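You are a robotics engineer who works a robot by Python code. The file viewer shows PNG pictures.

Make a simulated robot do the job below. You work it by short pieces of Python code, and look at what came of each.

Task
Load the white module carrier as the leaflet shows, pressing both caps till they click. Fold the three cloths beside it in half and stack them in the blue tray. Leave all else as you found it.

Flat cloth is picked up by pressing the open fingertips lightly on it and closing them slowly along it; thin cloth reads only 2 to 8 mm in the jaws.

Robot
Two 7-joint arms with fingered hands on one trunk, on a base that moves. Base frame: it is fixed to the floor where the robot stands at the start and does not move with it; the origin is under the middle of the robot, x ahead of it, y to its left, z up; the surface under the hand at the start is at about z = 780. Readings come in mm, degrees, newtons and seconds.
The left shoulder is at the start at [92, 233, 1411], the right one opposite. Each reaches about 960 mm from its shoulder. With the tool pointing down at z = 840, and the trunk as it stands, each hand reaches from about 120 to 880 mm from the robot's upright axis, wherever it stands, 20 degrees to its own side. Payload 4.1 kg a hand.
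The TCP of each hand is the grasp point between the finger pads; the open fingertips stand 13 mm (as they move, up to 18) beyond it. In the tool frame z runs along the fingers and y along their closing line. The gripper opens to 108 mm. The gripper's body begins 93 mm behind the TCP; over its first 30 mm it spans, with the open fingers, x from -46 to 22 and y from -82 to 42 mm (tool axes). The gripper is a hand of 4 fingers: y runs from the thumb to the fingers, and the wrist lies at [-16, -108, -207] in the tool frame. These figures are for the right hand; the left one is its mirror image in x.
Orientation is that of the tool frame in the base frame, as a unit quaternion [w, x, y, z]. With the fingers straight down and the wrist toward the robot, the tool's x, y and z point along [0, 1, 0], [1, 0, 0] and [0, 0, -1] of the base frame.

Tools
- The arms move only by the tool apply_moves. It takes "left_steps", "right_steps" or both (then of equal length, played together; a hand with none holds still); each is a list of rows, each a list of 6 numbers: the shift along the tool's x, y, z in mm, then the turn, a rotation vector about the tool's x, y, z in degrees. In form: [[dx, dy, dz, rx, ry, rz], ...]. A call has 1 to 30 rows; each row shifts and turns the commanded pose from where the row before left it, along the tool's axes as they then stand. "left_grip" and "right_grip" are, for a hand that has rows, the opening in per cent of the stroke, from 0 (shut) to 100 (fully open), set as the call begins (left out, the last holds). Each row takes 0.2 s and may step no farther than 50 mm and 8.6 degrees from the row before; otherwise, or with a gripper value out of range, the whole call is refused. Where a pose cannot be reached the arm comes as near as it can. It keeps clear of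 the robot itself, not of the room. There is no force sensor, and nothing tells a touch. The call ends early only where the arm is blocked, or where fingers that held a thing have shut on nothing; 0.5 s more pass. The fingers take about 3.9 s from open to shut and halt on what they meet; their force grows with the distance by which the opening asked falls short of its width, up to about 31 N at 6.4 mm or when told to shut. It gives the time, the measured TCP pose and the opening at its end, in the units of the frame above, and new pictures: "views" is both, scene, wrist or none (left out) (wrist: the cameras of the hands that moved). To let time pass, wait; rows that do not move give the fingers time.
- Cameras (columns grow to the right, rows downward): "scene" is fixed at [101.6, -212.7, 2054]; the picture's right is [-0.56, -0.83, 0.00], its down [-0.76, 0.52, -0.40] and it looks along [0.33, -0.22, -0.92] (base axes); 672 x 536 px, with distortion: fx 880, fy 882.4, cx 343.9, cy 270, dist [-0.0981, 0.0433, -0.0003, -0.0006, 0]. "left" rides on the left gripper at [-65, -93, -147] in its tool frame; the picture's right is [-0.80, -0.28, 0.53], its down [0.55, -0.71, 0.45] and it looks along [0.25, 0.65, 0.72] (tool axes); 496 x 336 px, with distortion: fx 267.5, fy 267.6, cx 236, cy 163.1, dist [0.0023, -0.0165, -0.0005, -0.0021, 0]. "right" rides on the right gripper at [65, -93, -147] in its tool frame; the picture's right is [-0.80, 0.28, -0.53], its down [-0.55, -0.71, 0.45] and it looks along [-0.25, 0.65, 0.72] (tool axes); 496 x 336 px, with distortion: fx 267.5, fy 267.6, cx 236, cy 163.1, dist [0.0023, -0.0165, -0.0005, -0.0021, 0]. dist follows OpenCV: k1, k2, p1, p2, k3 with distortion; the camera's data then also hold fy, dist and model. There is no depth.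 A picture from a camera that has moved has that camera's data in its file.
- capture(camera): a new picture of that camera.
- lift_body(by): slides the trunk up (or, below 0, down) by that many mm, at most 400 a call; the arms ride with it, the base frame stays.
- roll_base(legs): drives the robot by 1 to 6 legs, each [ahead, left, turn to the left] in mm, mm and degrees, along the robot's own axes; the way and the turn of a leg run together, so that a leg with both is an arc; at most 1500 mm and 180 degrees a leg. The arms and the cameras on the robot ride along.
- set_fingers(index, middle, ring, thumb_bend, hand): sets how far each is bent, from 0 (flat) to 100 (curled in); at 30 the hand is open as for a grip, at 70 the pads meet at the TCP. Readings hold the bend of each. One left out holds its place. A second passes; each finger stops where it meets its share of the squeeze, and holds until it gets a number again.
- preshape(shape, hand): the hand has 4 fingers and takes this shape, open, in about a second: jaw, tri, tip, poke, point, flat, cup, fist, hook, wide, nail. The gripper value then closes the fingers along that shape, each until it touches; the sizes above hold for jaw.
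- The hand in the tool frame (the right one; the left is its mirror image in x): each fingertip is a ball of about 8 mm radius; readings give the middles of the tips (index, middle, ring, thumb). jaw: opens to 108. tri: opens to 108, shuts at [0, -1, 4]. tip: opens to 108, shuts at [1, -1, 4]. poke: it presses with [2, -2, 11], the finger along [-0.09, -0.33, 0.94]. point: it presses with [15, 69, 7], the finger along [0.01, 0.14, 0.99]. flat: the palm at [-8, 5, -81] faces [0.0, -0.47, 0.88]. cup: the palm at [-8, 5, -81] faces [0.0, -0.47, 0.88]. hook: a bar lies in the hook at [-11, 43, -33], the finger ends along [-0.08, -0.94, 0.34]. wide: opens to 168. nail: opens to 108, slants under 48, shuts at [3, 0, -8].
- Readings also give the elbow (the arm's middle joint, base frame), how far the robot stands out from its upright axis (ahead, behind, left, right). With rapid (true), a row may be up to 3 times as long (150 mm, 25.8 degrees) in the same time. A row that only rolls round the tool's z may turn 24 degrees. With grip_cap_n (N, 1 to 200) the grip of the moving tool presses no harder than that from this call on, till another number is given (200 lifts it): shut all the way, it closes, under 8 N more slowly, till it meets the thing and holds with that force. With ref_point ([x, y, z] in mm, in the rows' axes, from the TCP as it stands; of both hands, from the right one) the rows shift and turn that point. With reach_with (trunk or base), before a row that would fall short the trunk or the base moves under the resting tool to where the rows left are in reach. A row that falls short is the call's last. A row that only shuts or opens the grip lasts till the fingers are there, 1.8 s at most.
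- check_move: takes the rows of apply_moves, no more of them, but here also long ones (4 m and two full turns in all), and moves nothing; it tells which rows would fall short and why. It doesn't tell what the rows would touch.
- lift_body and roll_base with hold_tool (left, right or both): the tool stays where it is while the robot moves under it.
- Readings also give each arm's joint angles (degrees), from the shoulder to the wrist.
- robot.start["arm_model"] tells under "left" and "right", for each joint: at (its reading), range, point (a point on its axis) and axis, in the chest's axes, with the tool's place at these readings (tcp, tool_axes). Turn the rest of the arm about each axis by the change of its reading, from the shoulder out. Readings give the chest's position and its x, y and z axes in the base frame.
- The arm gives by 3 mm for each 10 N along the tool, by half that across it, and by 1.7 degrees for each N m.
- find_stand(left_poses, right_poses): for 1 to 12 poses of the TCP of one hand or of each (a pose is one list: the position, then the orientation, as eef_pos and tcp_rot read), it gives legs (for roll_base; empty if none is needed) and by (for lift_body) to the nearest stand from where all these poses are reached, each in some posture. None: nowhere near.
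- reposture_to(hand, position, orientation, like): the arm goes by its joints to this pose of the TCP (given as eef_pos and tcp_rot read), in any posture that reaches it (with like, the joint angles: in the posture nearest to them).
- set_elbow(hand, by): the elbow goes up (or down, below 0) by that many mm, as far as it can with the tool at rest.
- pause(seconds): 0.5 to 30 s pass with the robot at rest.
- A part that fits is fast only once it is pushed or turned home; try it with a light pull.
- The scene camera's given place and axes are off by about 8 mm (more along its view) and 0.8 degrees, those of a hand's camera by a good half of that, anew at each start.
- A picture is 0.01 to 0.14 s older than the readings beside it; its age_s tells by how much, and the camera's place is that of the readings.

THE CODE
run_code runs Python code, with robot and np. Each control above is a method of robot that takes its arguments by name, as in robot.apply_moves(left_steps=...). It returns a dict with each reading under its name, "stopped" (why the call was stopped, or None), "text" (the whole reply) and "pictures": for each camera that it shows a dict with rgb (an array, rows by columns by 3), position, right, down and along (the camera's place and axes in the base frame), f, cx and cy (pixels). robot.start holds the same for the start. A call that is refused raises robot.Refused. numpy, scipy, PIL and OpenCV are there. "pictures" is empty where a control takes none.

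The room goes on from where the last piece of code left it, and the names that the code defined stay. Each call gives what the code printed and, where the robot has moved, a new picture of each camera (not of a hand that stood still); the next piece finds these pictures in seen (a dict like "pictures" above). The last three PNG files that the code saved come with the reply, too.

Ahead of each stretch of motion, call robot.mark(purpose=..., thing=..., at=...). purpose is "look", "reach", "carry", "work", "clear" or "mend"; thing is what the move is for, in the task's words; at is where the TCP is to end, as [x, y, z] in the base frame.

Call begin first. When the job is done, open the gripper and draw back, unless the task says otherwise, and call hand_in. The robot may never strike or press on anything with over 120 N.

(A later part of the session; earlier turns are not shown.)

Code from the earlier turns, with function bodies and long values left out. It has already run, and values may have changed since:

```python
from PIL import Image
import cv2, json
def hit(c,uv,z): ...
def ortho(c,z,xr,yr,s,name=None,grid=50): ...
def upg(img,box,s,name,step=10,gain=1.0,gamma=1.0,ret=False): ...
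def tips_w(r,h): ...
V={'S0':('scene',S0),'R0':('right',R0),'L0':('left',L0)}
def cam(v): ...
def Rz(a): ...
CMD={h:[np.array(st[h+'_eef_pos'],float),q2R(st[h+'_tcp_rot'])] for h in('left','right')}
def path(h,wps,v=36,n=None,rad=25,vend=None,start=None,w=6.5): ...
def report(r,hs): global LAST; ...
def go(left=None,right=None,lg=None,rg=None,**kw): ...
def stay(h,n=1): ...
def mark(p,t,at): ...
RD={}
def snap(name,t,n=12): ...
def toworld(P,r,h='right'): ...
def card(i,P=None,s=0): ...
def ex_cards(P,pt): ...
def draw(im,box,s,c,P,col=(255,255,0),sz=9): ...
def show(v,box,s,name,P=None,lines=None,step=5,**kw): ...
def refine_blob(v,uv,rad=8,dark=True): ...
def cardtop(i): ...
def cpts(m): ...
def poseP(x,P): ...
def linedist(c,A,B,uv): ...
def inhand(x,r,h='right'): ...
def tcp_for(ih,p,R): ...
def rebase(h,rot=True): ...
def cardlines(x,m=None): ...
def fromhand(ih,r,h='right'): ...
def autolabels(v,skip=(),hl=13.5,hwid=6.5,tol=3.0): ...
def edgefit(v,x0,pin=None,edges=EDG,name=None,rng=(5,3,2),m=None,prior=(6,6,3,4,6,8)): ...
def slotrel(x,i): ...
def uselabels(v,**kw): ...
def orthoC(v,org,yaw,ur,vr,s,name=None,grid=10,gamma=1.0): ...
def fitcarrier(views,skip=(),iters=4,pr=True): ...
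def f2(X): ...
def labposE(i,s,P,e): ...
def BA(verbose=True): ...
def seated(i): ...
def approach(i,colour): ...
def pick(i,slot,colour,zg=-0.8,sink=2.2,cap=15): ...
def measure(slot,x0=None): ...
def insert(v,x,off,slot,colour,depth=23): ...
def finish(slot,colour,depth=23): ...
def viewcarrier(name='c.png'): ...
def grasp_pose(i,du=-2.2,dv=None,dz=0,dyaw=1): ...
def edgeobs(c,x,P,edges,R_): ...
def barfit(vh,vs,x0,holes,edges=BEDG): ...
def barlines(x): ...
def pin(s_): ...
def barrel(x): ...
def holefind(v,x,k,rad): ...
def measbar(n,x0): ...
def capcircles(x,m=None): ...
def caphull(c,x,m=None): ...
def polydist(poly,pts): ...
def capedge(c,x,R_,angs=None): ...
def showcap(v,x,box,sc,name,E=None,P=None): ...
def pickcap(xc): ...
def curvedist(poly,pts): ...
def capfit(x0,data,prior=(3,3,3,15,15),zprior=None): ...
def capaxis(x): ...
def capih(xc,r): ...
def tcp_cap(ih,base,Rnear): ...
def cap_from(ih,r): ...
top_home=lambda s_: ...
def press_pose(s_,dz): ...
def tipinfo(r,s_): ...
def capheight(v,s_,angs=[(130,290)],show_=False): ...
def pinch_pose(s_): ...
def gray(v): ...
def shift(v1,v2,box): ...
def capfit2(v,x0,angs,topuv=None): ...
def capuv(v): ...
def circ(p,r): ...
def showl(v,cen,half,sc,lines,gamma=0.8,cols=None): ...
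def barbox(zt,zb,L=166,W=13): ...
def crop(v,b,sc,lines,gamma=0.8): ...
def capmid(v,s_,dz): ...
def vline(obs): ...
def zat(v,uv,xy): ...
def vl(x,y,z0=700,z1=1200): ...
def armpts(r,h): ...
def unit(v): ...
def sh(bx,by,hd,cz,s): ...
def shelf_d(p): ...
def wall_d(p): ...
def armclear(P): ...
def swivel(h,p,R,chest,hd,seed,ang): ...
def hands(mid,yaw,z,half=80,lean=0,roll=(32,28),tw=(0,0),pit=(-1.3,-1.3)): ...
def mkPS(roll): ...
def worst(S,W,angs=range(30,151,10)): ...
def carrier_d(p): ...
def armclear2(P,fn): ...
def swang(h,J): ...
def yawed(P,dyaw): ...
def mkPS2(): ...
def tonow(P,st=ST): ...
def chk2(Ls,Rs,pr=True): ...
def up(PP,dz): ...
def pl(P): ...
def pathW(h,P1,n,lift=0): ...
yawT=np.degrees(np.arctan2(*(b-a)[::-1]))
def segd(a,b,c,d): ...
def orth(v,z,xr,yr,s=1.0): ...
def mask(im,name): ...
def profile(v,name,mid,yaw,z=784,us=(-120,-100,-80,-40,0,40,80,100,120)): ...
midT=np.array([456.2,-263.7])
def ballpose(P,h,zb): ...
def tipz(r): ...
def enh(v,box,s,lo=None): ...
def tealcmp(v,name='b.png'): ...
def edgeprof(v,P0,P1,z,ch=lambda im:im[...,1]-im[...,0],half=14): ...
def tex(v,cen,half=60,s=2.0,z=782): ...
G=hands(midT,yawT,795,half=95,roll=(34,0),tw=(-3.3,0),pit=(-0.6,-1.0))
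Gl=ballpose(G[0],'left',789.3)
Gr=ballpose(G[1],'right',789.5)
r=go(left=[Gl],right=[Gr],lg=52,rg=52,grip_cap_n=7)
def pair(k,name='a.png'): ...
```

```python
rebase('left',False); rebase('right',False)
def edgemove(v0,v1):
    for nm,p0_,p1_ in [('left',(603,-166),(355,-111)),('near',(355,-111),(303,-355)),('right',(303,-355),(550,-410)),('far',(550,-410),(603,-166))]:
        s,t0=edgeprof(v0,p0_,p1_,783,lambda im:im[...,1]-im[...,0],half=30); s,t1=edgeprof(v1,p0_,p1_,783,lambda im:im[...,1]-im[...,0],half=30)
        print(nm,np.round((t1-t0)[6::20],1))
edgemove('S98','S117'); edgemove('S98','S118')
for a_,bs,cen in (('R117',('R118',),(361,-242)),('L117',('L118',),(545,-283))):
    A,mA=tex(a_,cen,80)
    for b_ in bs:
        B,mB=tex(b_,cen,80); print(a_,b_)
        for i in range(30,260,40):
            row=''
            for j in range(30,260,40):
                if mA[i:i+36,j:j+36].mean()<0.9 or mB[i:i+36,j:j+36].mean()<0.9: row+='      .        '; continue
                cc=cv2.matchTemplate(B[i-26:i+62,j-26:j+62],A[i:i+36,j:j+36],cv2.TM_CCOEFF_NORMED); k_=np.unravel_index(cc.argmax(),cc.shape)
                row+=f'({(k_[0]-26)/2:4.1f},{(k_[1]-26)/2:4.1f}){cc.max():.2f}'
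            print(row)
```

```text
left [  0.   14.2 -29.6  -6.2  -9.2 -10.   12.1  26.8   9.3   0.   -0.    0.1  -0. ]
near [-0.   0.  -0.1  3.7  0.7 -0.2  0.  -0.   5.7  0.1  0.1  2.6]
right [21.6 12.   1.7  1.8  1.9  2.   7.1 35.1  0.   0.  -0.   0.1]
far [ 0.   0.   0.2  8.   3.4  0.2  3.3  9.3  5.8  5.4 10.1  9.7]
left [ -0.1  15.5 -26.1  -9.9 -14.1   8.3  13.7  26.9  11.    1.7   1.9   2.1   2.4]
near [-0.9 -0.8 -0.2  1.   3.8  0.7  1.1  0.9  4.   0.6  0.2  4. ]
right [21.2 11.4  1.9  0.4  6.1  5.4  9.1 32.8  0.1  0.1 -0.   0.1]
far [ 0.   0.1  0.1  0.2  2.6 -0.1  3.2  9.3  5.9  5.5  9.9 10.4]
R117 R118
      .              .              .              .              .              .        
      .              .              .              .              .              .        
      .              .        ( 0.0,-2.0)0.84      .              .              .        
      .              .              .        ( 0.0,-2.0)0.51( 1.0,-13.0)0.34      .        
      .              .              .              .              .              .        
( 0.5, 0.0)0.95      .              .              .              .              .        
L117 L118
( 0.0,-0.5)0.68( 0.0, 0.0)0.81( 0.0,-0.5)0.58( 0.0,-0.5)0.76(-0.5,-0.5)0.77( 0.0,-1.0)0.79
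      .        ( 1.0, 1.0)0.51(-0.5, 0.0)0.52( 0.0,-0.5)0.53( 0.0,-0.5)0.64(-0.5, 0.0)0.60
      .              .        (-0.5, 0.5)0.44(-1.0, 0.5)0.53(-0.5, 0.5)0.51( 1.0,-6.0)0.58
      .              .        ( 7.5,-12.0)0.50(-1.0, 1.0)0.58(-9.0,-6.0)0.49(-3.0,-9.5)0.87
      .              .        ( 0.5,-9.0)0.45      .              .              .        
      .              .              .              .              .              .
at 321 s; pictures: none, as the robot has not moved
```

```python
def corners(v0,v1):
    out=[]
    for nm,b_ in (('FL',[108,356,142,388]),('FR',[260,303,294,337]),('NL',[156,503,192,535])):
        try:
            s_,cc=shift(v0,v1,b_); u=np.array([(b_[0]+b_[2])/2,(b_[1]+b_[3])/2]); d=hit(cam(v0),u+s_,783)-hit(cam(v0),u,783)
            out.append((nm,(Rz(-yawT)@d)[:2].round(1).tolist()))
        except Exception as ex: out.append((nm,None))
    return out
print(corners('S98','S118'))
Pl=(CMD['left'][0]+[0,0,-3.0],CMD['left'][1]); Pr=(CMD['right'][0]+[0,0,-3.5],CMD['right'][1])
r=go(left=[Pl],right=[Pr],grip_cap_n=200); tipz(r); print(r['chest position'])
k=119
for g in (47,42,37):
    r=go(left=[Pl],right=[Pr],lg=g,rg=g); tipz(r)
    snap(f'S{k}','scene',4); print(g,corners('S98',f'S{k}')); k+=1
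    if r['stopped']: break
snap('R121','right',8); snap('L121','left',8); pair(121)
```

```text
[('FL', [-0.0, 0.2]), ('FR', [0.0, 0.1]), ('NL', [-0.5, -1.4])]
left t 321.9 pos [ 545.2 -283.6  791.6] err [ 0.2 -0.2  2.6] roterr [ 0.3   0.37 -0.05] w 56.4 q [  75.   46. -125.  115.  -45.  -23.   71.]
right t 321.9 pos [ 361.  -242.4  793.3] err [-0.3 -0.2  2.8] roterr [ 0.18 -0.13 -0.36] w 57.4 q [  73.   20. -124.  133.   -2.  -62.   92.]
    left [[540.3, -319.5, 790.0], [555.8, -249.0, 789.8]] [49.0, 93.0, 95.0, 49.0] 56.4
    right [[360.4, -206.1, 788.5], [356.6, -280.0, 789.7]] [49.0, 49.0, 49.0, 48.0] 57.4
[104.9, -363.0, 1218.7]
left t 323.5 pos [ 545.3 -284.2  791.4] err [ 0.3 -0.8  2.4] roterr [ 0.3   0.37 -0.05] w 58.1 q [  75.   45. -125.  115.  -45.  -23.   71.]
right t 323.5 pos [ 361.  -242.   793.6] err [-0.3  0.2  3.1] roterr [-0.02  0.12 -0.36] w 54.3 q [  73.   20. -124.  133.   -2.  -62.   92.]
STOPPED time_s: 323.5
left_eef_pos: [545.3, -284.2, 791.4]
left_tcp_rot: [0.044, 0.952, -0.08, 0.292]
left_gripper_width: 58.1
left_shape: tip
left_bend: [51.0, 93.0, 95.0, 46.0]
left_fingertips: [[-0.3, 32.5, 4.5], [9.0, -4.5, -51.1], [26.6, -7.6, -59.5], [2.7, -41.1, 3.3]]
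left_joint angles: [75.2, 45.3, -125.1, 114.8, -44.6, -23.4, 70.9]
left_elbow: [467.0, 106.0, 1179.0]
right_eef_pos: [361.0, -242.0, 793.6]
right_tcp_rot: [0.0, 0.109, 0.994, 0.009]
right_gripper_width: 54.3
right_shape: jaw
right_bend: [50.0, 49.0, 52.0, 50.0]
right_fingertips: [[9.2, 34.3, 4.8], [-10.0, 35.6, 5.1], [-26.9, 33.0, 0.1], [-2.9, -36.2, 3.1]]
right_joint angles: [73.2, 20.5, -123.8, 132.7, -2.5, -61.9, 91.6]
right_elbow: [586.0, -570.0, 1110.0]
left joints allow a turn about the tool's z of: [100.0, -40.0]
right joints allow a turn about the tool's z of: [60.0, -90.0]
trunk travel left (down, up): [-725.0, 215.0]
robot x, y, heading: [102.1, -362.8, 7.7]
stands out: [540.0, 290.0, 500.0, 350.0]
chest position: [105.7, -362.4, 1218.3]
chest axes: [[0.9911, 0.1327, -0.0036], [-0.1327, 0.9912, -0.0007], [0.0035, 0.0011, 1.0]]
stopped in row 1 (right hand): the held thing left the tool; the commanded pose is now the measured one
    left [[541.7, -316.7, 788.7], [556.6, -244.6, 788.7]] [51.0, 93.0, 95.0, 46.0] 58.1
    right [[359.5, -206.4, 789.4], [356.0, -277.9, 789.8]] [50.0, 49.0, 52.0, 50.0] 54.3
47 [('FL', [-1.8, -0.2]), ('FR', [-2.7, 0.5]), ('NL', [-2.4, -7.0])]
at 324 s; pictures: scene, a.png
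```

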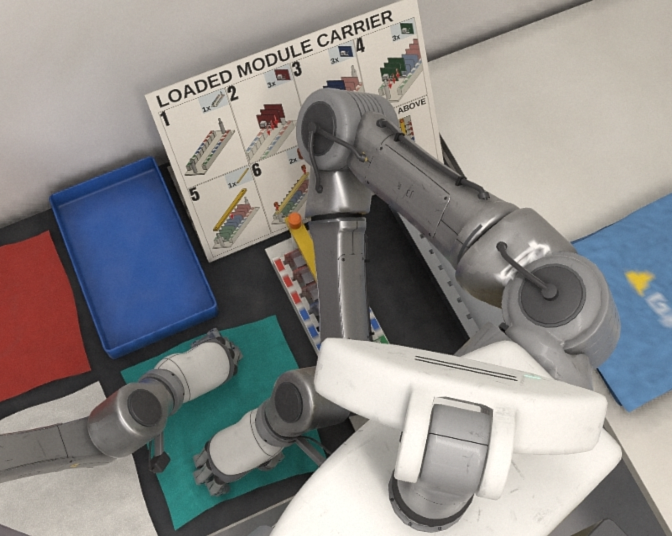

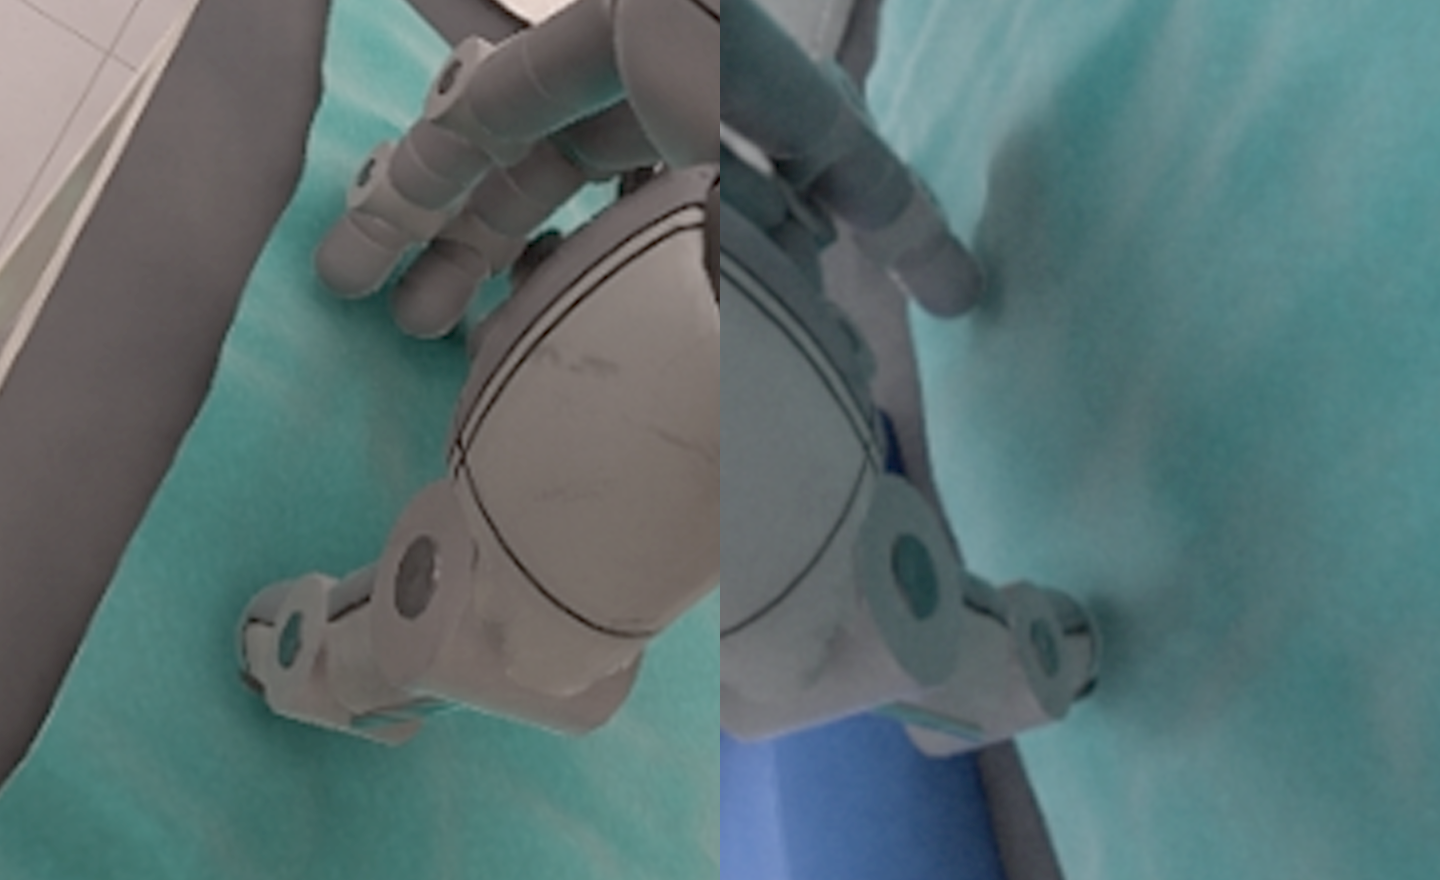

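```python
rebase('left',False); rebase('right',False)
def uw(P): return (Rz(-yawT)@(np.r_[P[0],P[1],0]-np.r_[midT,0]))[:2].round(1).tolist()
for v in ('R113','R114','R115','R117','R118','R121'):
    r_=RD[v]; print(v,'L',[uw(p) for p in tips_w(r_,'left')[[0,3]]],'R',[uw(p)+[round(p[2],1)] for p in tips_w(r_,'right')[[0,1,2,3] if r_['right_shape']=='jaw' else [0,3]]])
ims=[]
for v in ('R117','R118','R121'):
    im=ortho(cam(v),782,(310,450),(-330,-90),4,None,grid=0); ims.append(np.clip((im/255.)**0.7*255*1.2,0,255).astype(np.uint8))
ims[0]=ims[0].copy()
Image.fromarray(np.vstack([ims[0],ims[2]])).save('a.png')
tealcmp('S119')
```

```text
R113 L [[80.0, -35.3], [79.4, 36.6]] R [[-80.0, 36.9, np.float64(789.5)], [-80.1, -35.6, np.float64(790.6)]]
R114 L [[77.8, -24.0], [75.4, 15.1]] R [[-82.6, 22.9, np.float64(790.3)], [-84.0, -14.7, np.float64(791.5)]]
R115 L [[77.0, -1.5], [76.7, 7.5]] R [[-86.4, -4.6, np.float64(792.3)], [-82.9, -12.9, np.float64(789.3)]]
R117 L [[95.8, -47.6], [95.4, 48.6]] R [[-107.0, 47.0, np.float64(789.1)], [-87.4, 47.5, np.float64(789.7)], [-71.9, 47.8, np.float64(793.9)], [-92.3, -48.6, np.float64(789.4)]]
R118 L [[94.2, -35.5], [93.5, 36.7]] R [[-106.0, 35.1, np.float64(789.3)], [-87.9, 35.9, np.float64(790.2)], [-70.9, 36.0, np.float64(793.9)], [-93.5, -39.3, np.float64(790.9)]]
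R121 L [[95.2, -32.6], [93.6, 41.0]] R [[-107.1, 34.3, np.float64(789.4)], [-87.9, 35.7, np.float64(789.1)], [-70.9, 33.1, np.float64(794.0)], [-94.5, -36.2, np.float64(789.8)]]
at 324 s; pictures: a.png, b.png
```

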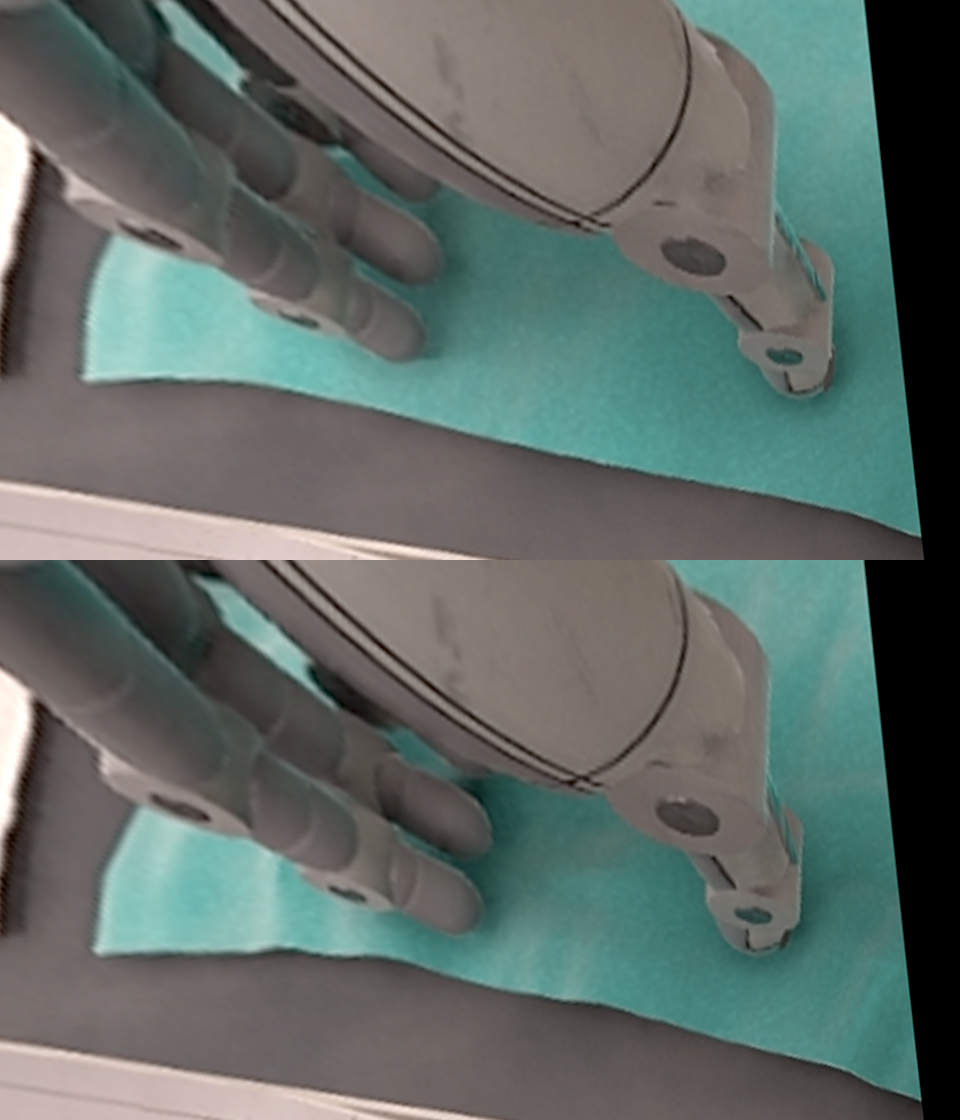

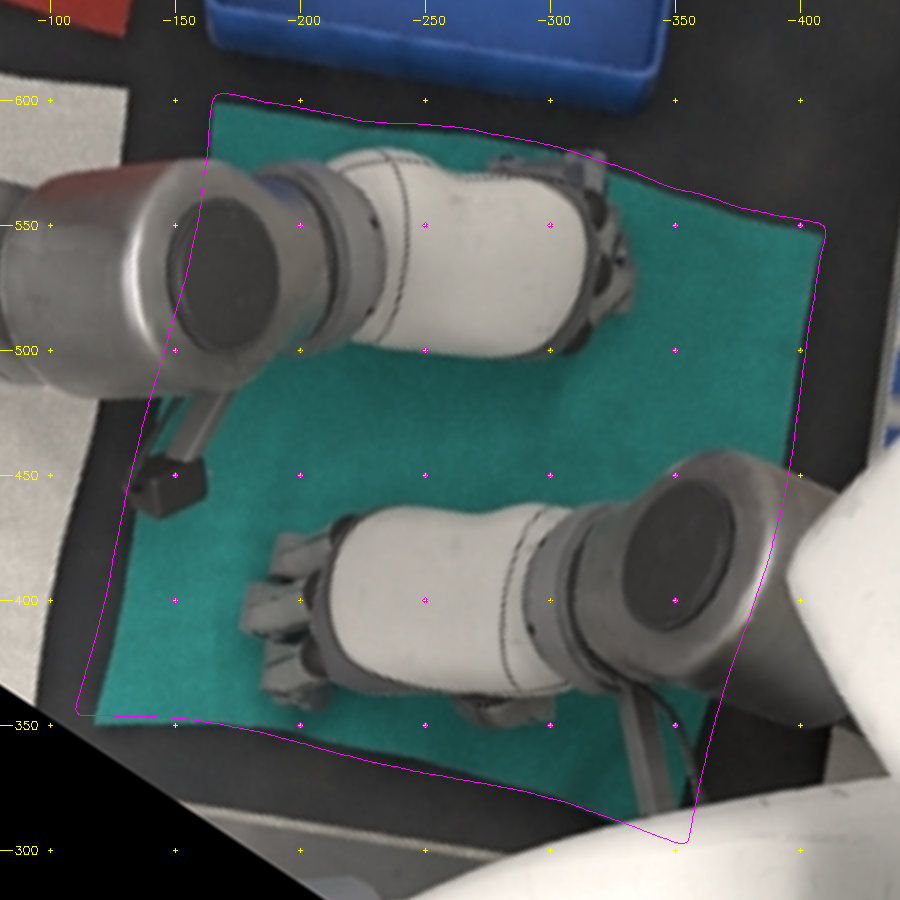

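```python
Pr=(CMD['right'][0]+[0,0,-2.5],CMD['right'][1])
r=go(right=[Pr],rg=28); print([uw(p)+[float(round(p[2],1))] for p in tips_w(r,'right')],r['right_bend'])
snap('S122','scene',4); snap('R122','right',8); snap('L122','left',8); pair(122); tealcmp('S122')
```

```text
right t 324.8 pos [ 361.7 -242.2  793.7] err [ 0.7 -0.2  2.6] roterr [ 0.66  0.04 -0.47] w 50.2 q [  74.   20. -124.  133.   -1.  -62.   91.]
STOPPED time_s: 324.8
left_eef_pos: [545.2, -284.6, 791.9]
left_tcp_rot: [0.045, 0.952, -0.08, 0.291]
left_gripper_width: 53.2
left_shape: tip
left_bend: [51.0, 93.0, 95.0, 48.0]
left_fingertips: [[-0.3, 32.5, 4.5], [9.0, -4.5, -51.1], [26.6, -7.6, -59.5], [3.9, -38.2, 2.3]]
left_joint angles: [75.3, 45.4, -125.0, 114.9, -44.5, -23.4, 70.9]
left_elbow: [467.0, 105.0, 1179.0]
right_eef_pos: [361.7, -242.2, 793.7]
right_tcp_rot: [0.0, 0.108, 0.994, 0.003]
right_gripper_width: 50.2
right_shape: jaw
right_bend: [51.0, 51.0, 52.0, 52.0]
right_fingertips: [[9.2, 33.1, 3.8], [-9.6, 32.4, 4.1], [-26.9, 33.0, 0.1], [-3.5, -32.7, 2.9]]
right_joint angles: [73.6, 20.3, -123.6, 132.8, -1.4, -61.9, 91.3]
right_elbow: [587.0, -568.0, 1112.0]
right joints allow a turn about the tool's z of: [60.0, -90.0]
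trunk travel left (down, up): [-726.0, 214.0]
robot x, y, heading: [102.1, -362.9, 7.7]
stands out: [540.0, 290.0, 500.0, 350.0]
chest position: [106.0, -362.3, 1218.2]
chest axes: [[0.9912, 0.1325, -0.0039], [-0.1325, 0.9912, -0.0008], [0.0038, 0.0013, 1.0]]
stopped in row 1 (left hand): the held thing left the tool; the commanded pose is now the measured one
[[-106.4, 32.9, 790.1], [-87.6, 32.4, 789.8], [-70.3, 33.1, 793.8], [-93.1, -32.7, 790.6]] [51.0, 51.0, 52.0, 52.0]
at 325 s; pictures: scene, right, left, a.png, b.png
```

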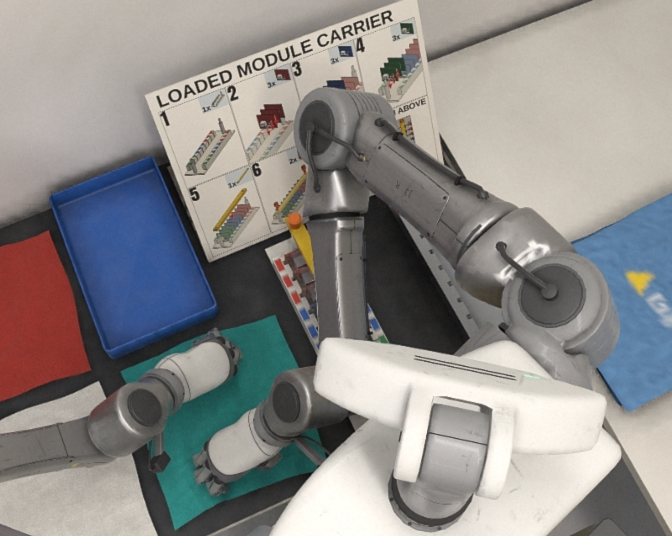

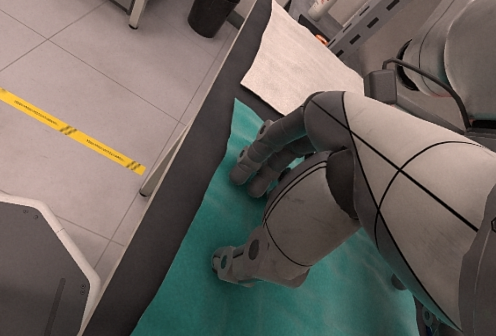

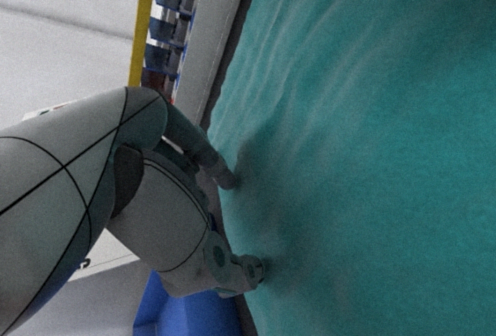

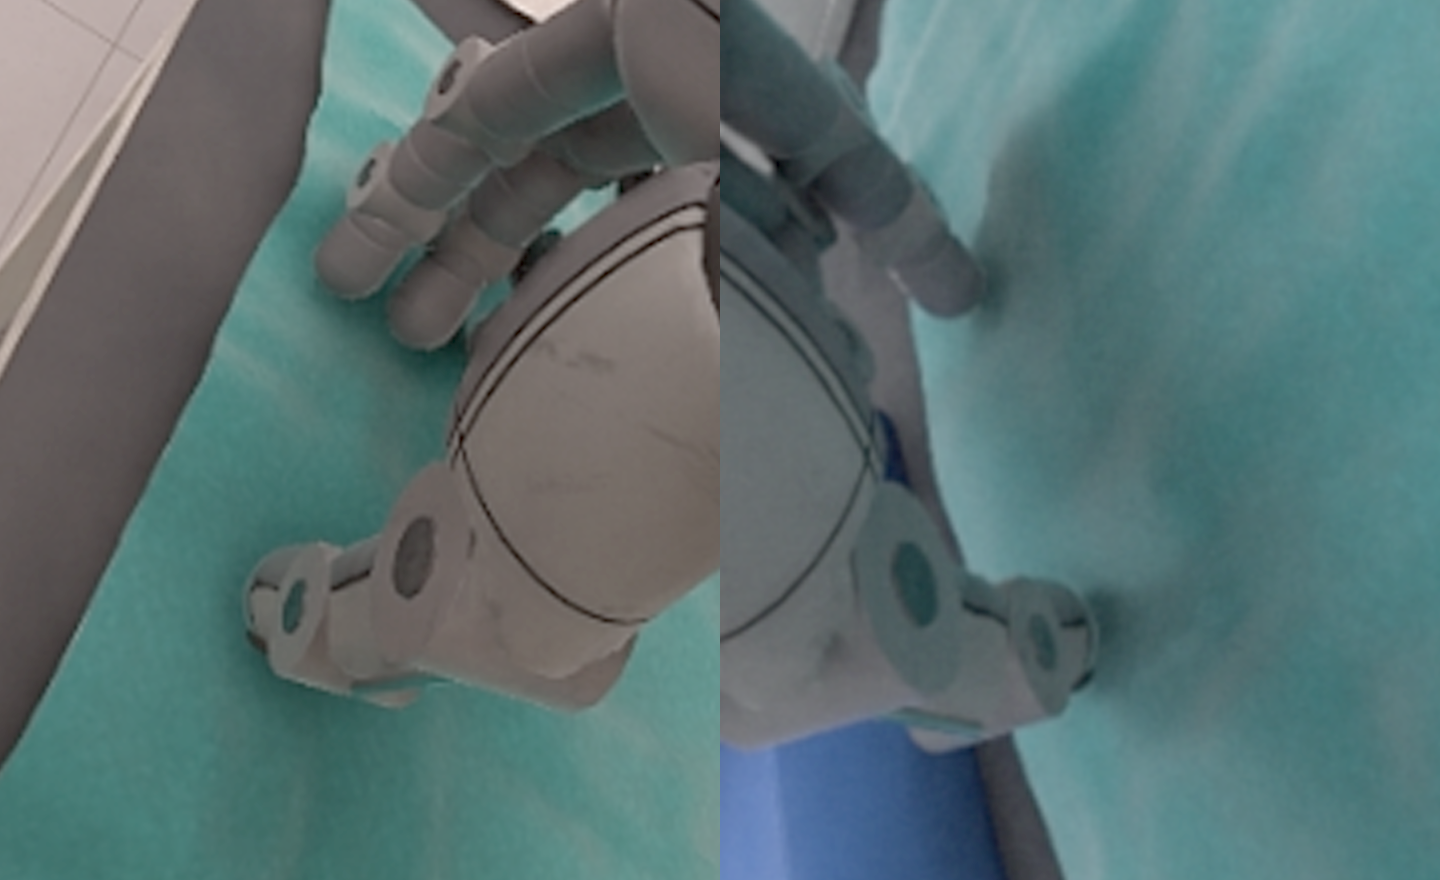

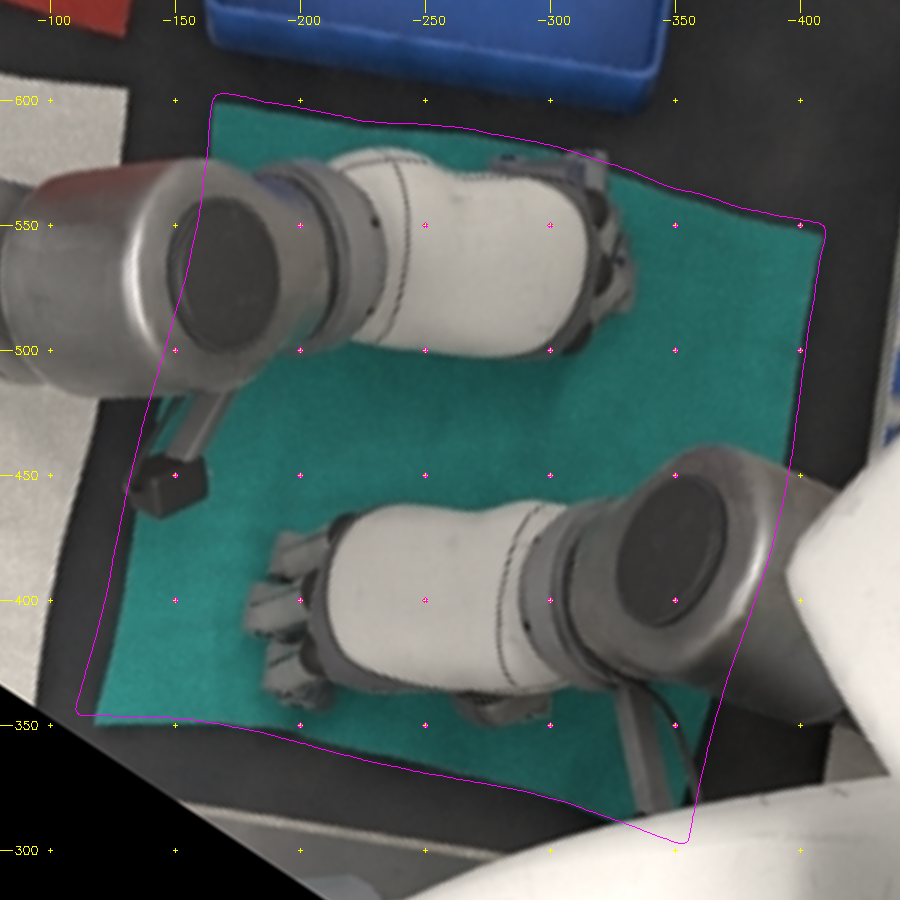

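```python
rebase('left',False); rebase('right',False)
Pr=(CMD['right'][0]+[0,0,-2.5],CMD['right'][1]); Ul=(CMD['left'][0]+[0,0,14],CMD['left'][1])
r=go(left=path('left',[Ul],n=3),right=[Pr],rg=28,lg=60)
def rt(r,h='right'): print([uw(p)+[float(round(p[2],1))] for p in tips_w(r,h)],r[h+'_bend'])
rt(r)
snap('S123','scene',4); snap('R123','right',8); snap('L123','left',8); pair(123); tealcmp('S123')
```

```text
left t 325.8 pos [ 544.8 -285.3  806.4] err [-0.4 -0.7  0.5] roterr [0.16 0.37 0.02] w 66.5 q [  77.   46. -126.  117.  -43.  -24.   70.]
right t 325.8 pos [ 361.6 -242.   793.2] err [-0.1  0.2  2. ] roterr [ 0.18 -0.13 -0.36] w 50.5 q [  73.   20. -124.  133.   -2.  -62.   91.]
[[-106.5, 33.2, 789.9], [-88.7, 34.0, 789.9], [-70.4, 33.2, 793.6], [-93.3, -32.5, 788.8]] [51.0, 51.0, 52.0, 51.0]
at 326 s; pictures: scene, left, a.png, b.png
```

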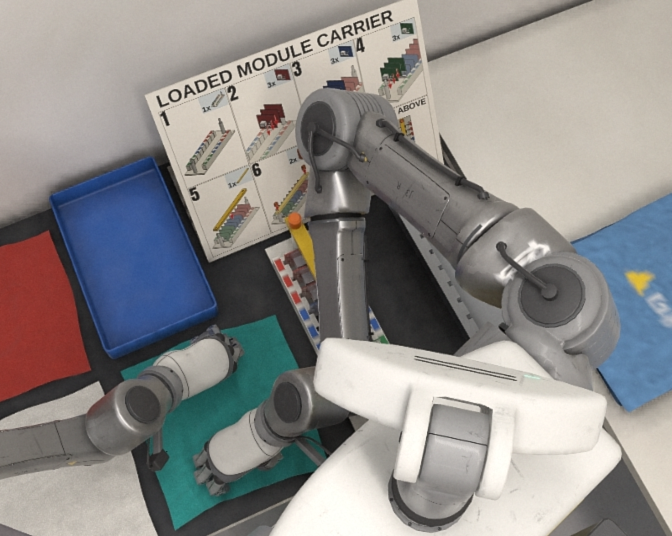

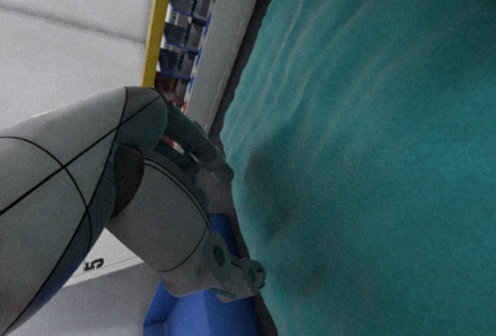

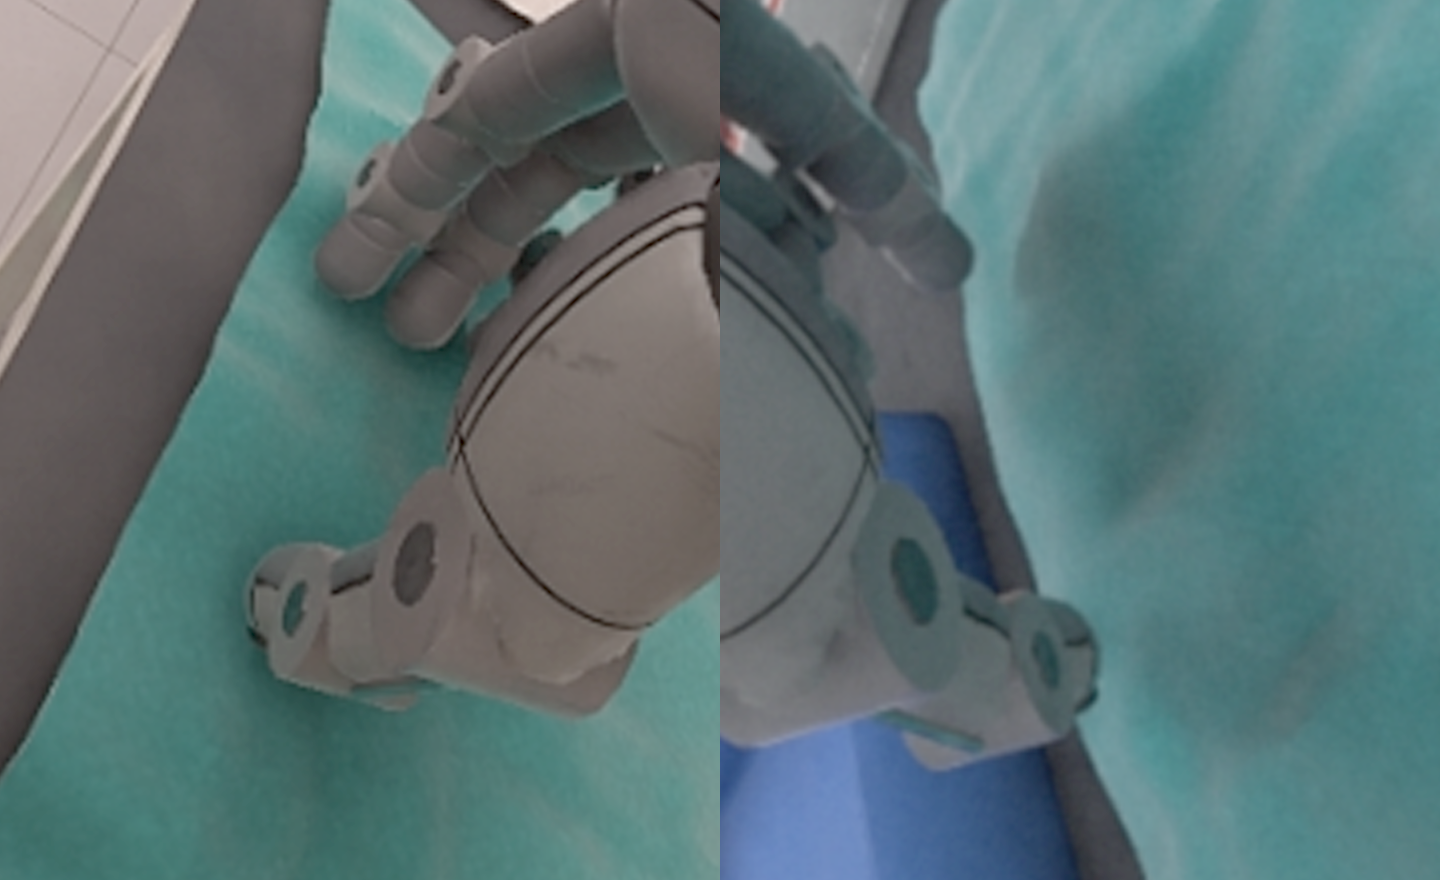

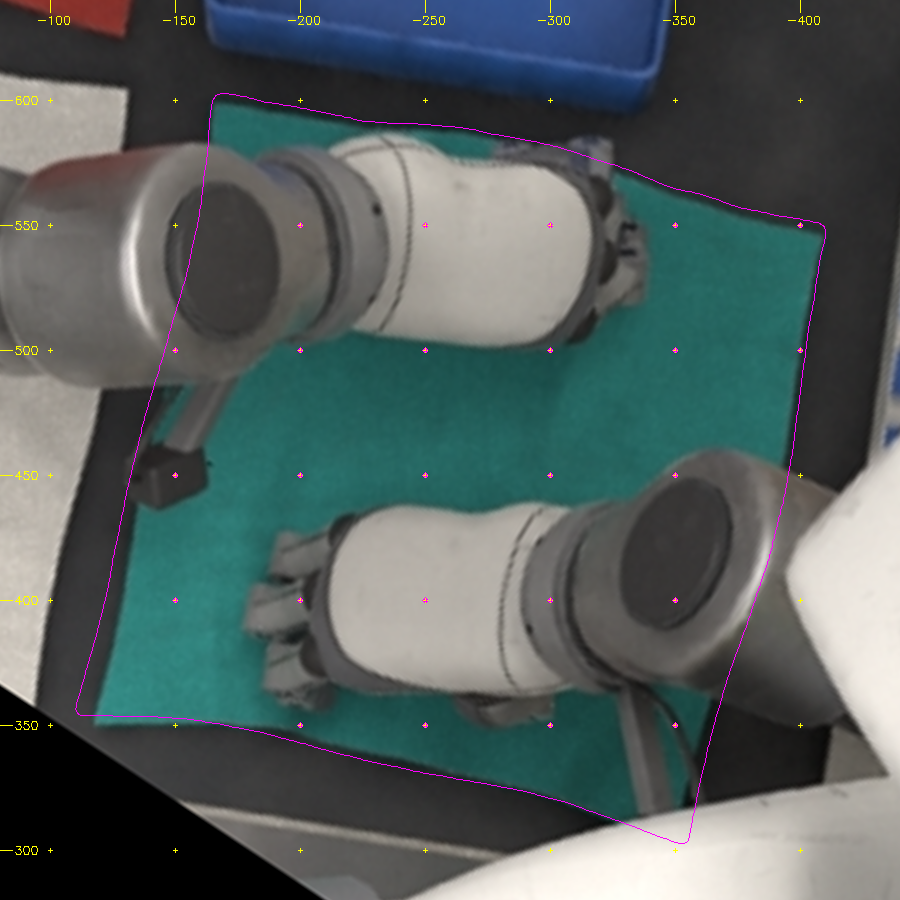

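```python
Pr=(CMD['right'][0]+[0,0,1.0],CMD['right'][1])
r=go(right=[Pr]*5,rg=0); rt(r)
snap('S124','scene',4); snap('R124','right',8); snap('L124','left',8); pair(124); tealcmp('S124')
```

```text
right t 327.1 pos [ 361.2 -242.   793.6] err [-0.5  0.2  1.4] roterr [ 0.66  0.04 -0.47] w 49.8 q [  74.   20. -124.  133.   -1.  -62.   91.]
[[-106.9, 33.0, 790.0], [-88.1, 32.7, 790.2], [-70.8, 33.2, 793.7], [-93.7, -32.7, 789.5]] [51.0, 51.0, 52.0, 53.0]
at 327 s; pictures: scene, a.png, b.png
```

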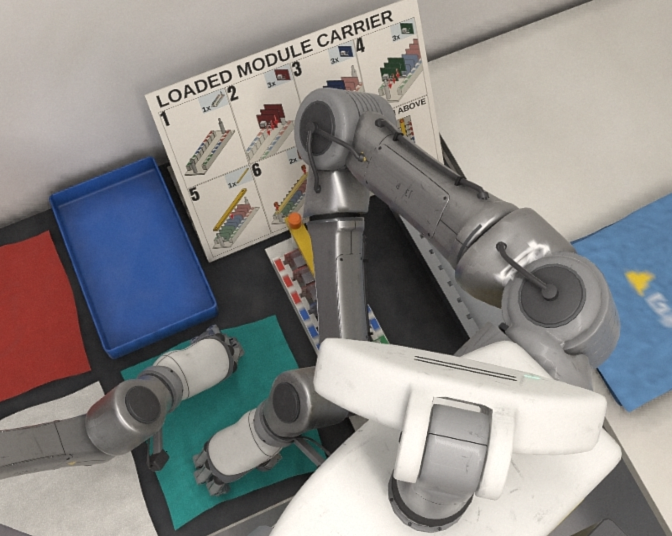

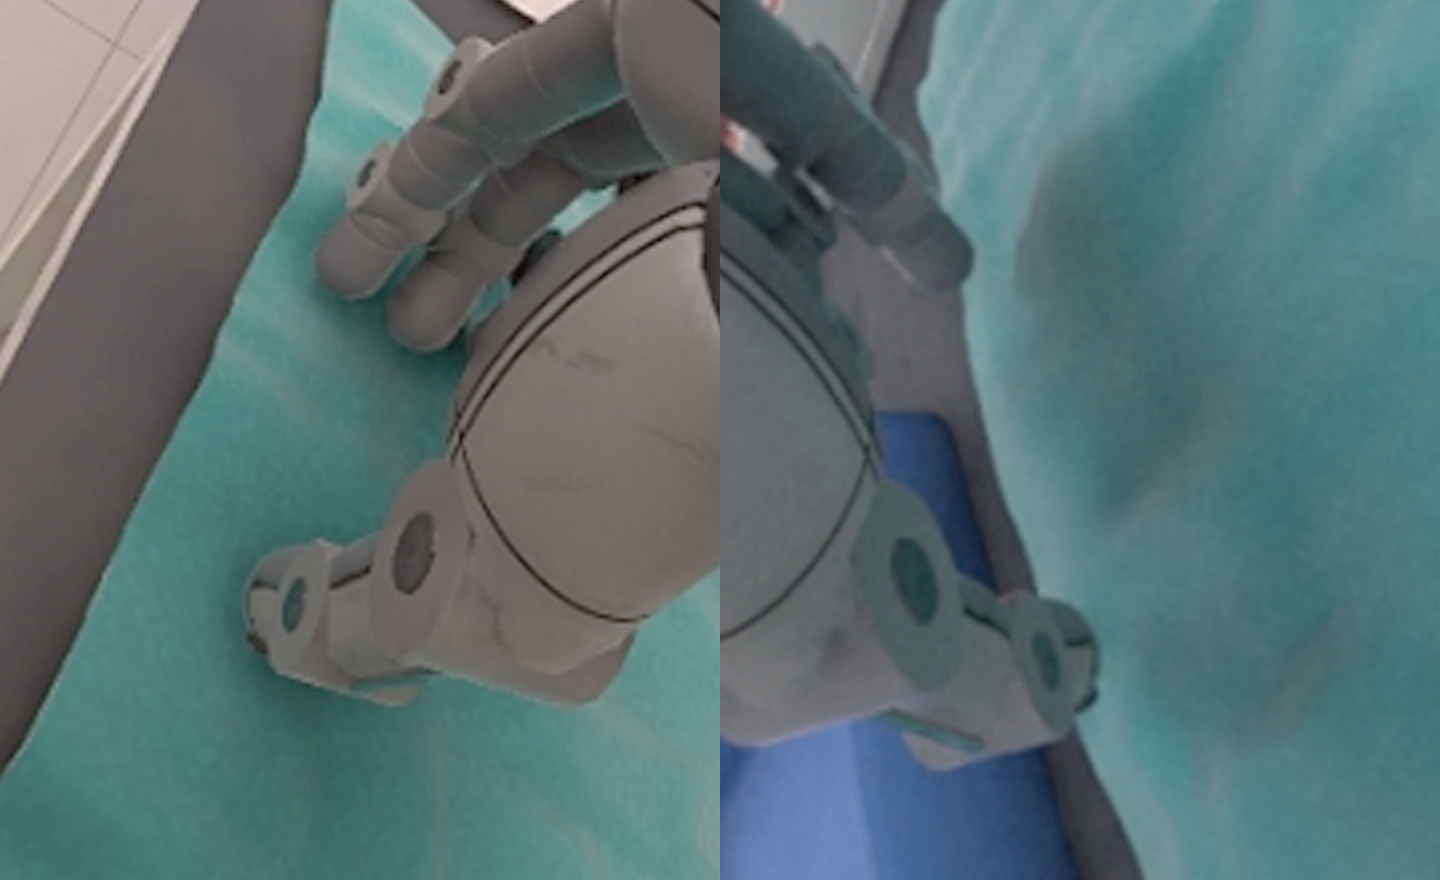

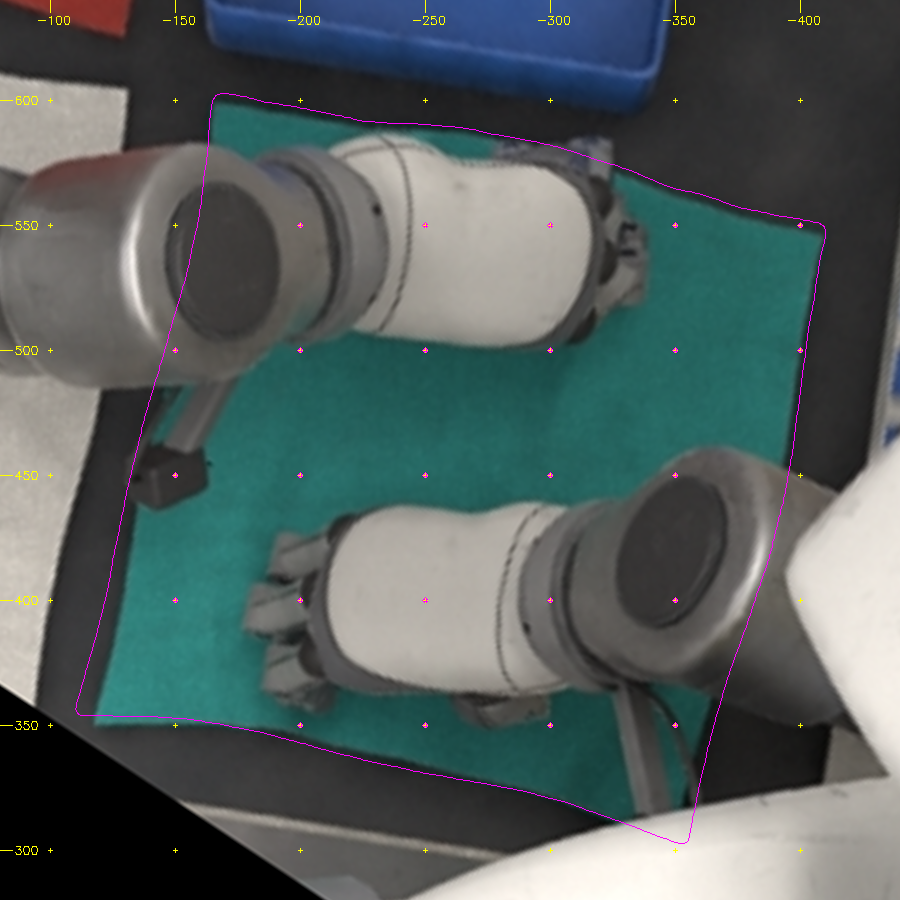

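```python
Pr=(CMD['right'][0]+[0,0,1.3],CMD['right'][1])
r=go(right=[Pr]*4); rt(r)
snap('S125','scene',4); snap('R125','right',8); snap('L125','left',8); pair(125)
```

```text
right t 328.0 pos [ 361.3 -242.   793.5] err [-0.4  0.2  0. ] roterr [ 0.53 -0.06 -0.36] w 52.6 q [  73.   20. -124.  133.   -2.  -62.   91.]
[[-106.8, 33.1, 790.0], [-88.0, 32.7, 790.2], [-70.7, 33.2, 793.7], [-93.6, -35.3, 789.8]] [51.0, 51.0, 52.0, 50.0]
at 328 s; pictures: scene, right, a.png
```

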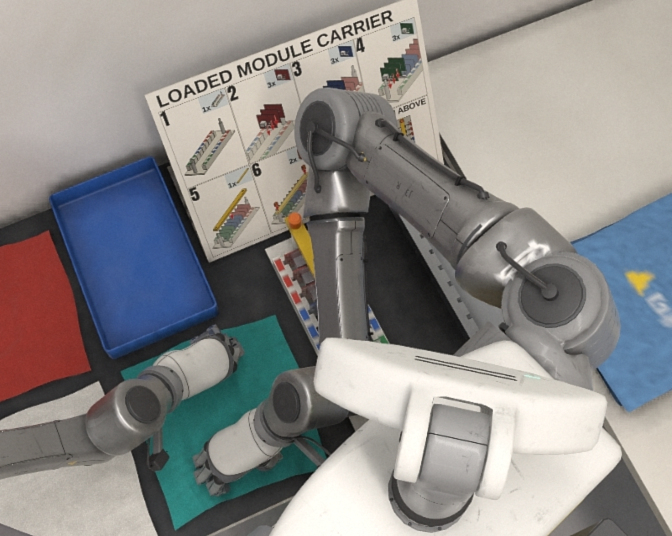

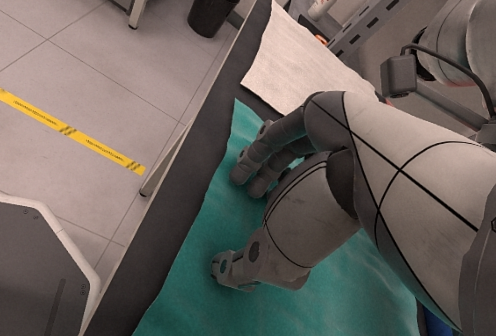

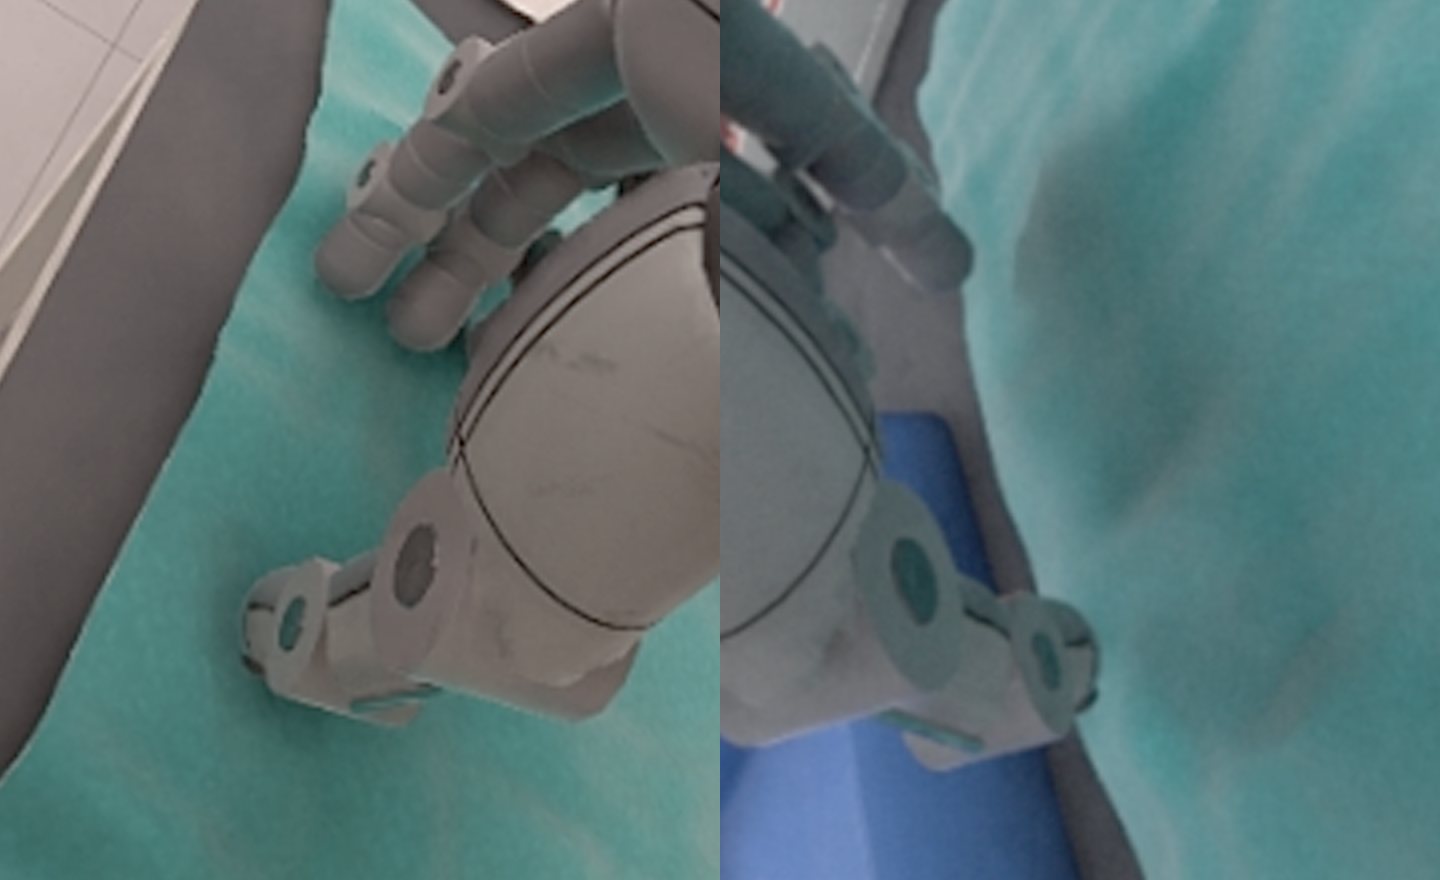

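```python
r=go(right=[Pr],rg=20,grip_cap_n=200); rt(r)
snap('S126','scene',4); snap('R126','right',8); snap('L126','left',8); pair(126)
```

```text
right t 333.3 pos [ 361.4 -242.   793.2] err [-0.3  0.2 -0.3] roterr [ 0.42 -0.05 -0.47] w 51.5 q [  73.   20. -124.  133.   -2.  -62.   91.]
[[-106.7, 33.1, 789.7], [-87.9, 32.7, 789.9], [-70.6, 33.3, 793.5], [-94.2, -33.8, 791.8]] [51.0, 51.0, 52.0, 49.0]
at 333 s; pictures: scene, a.png
```

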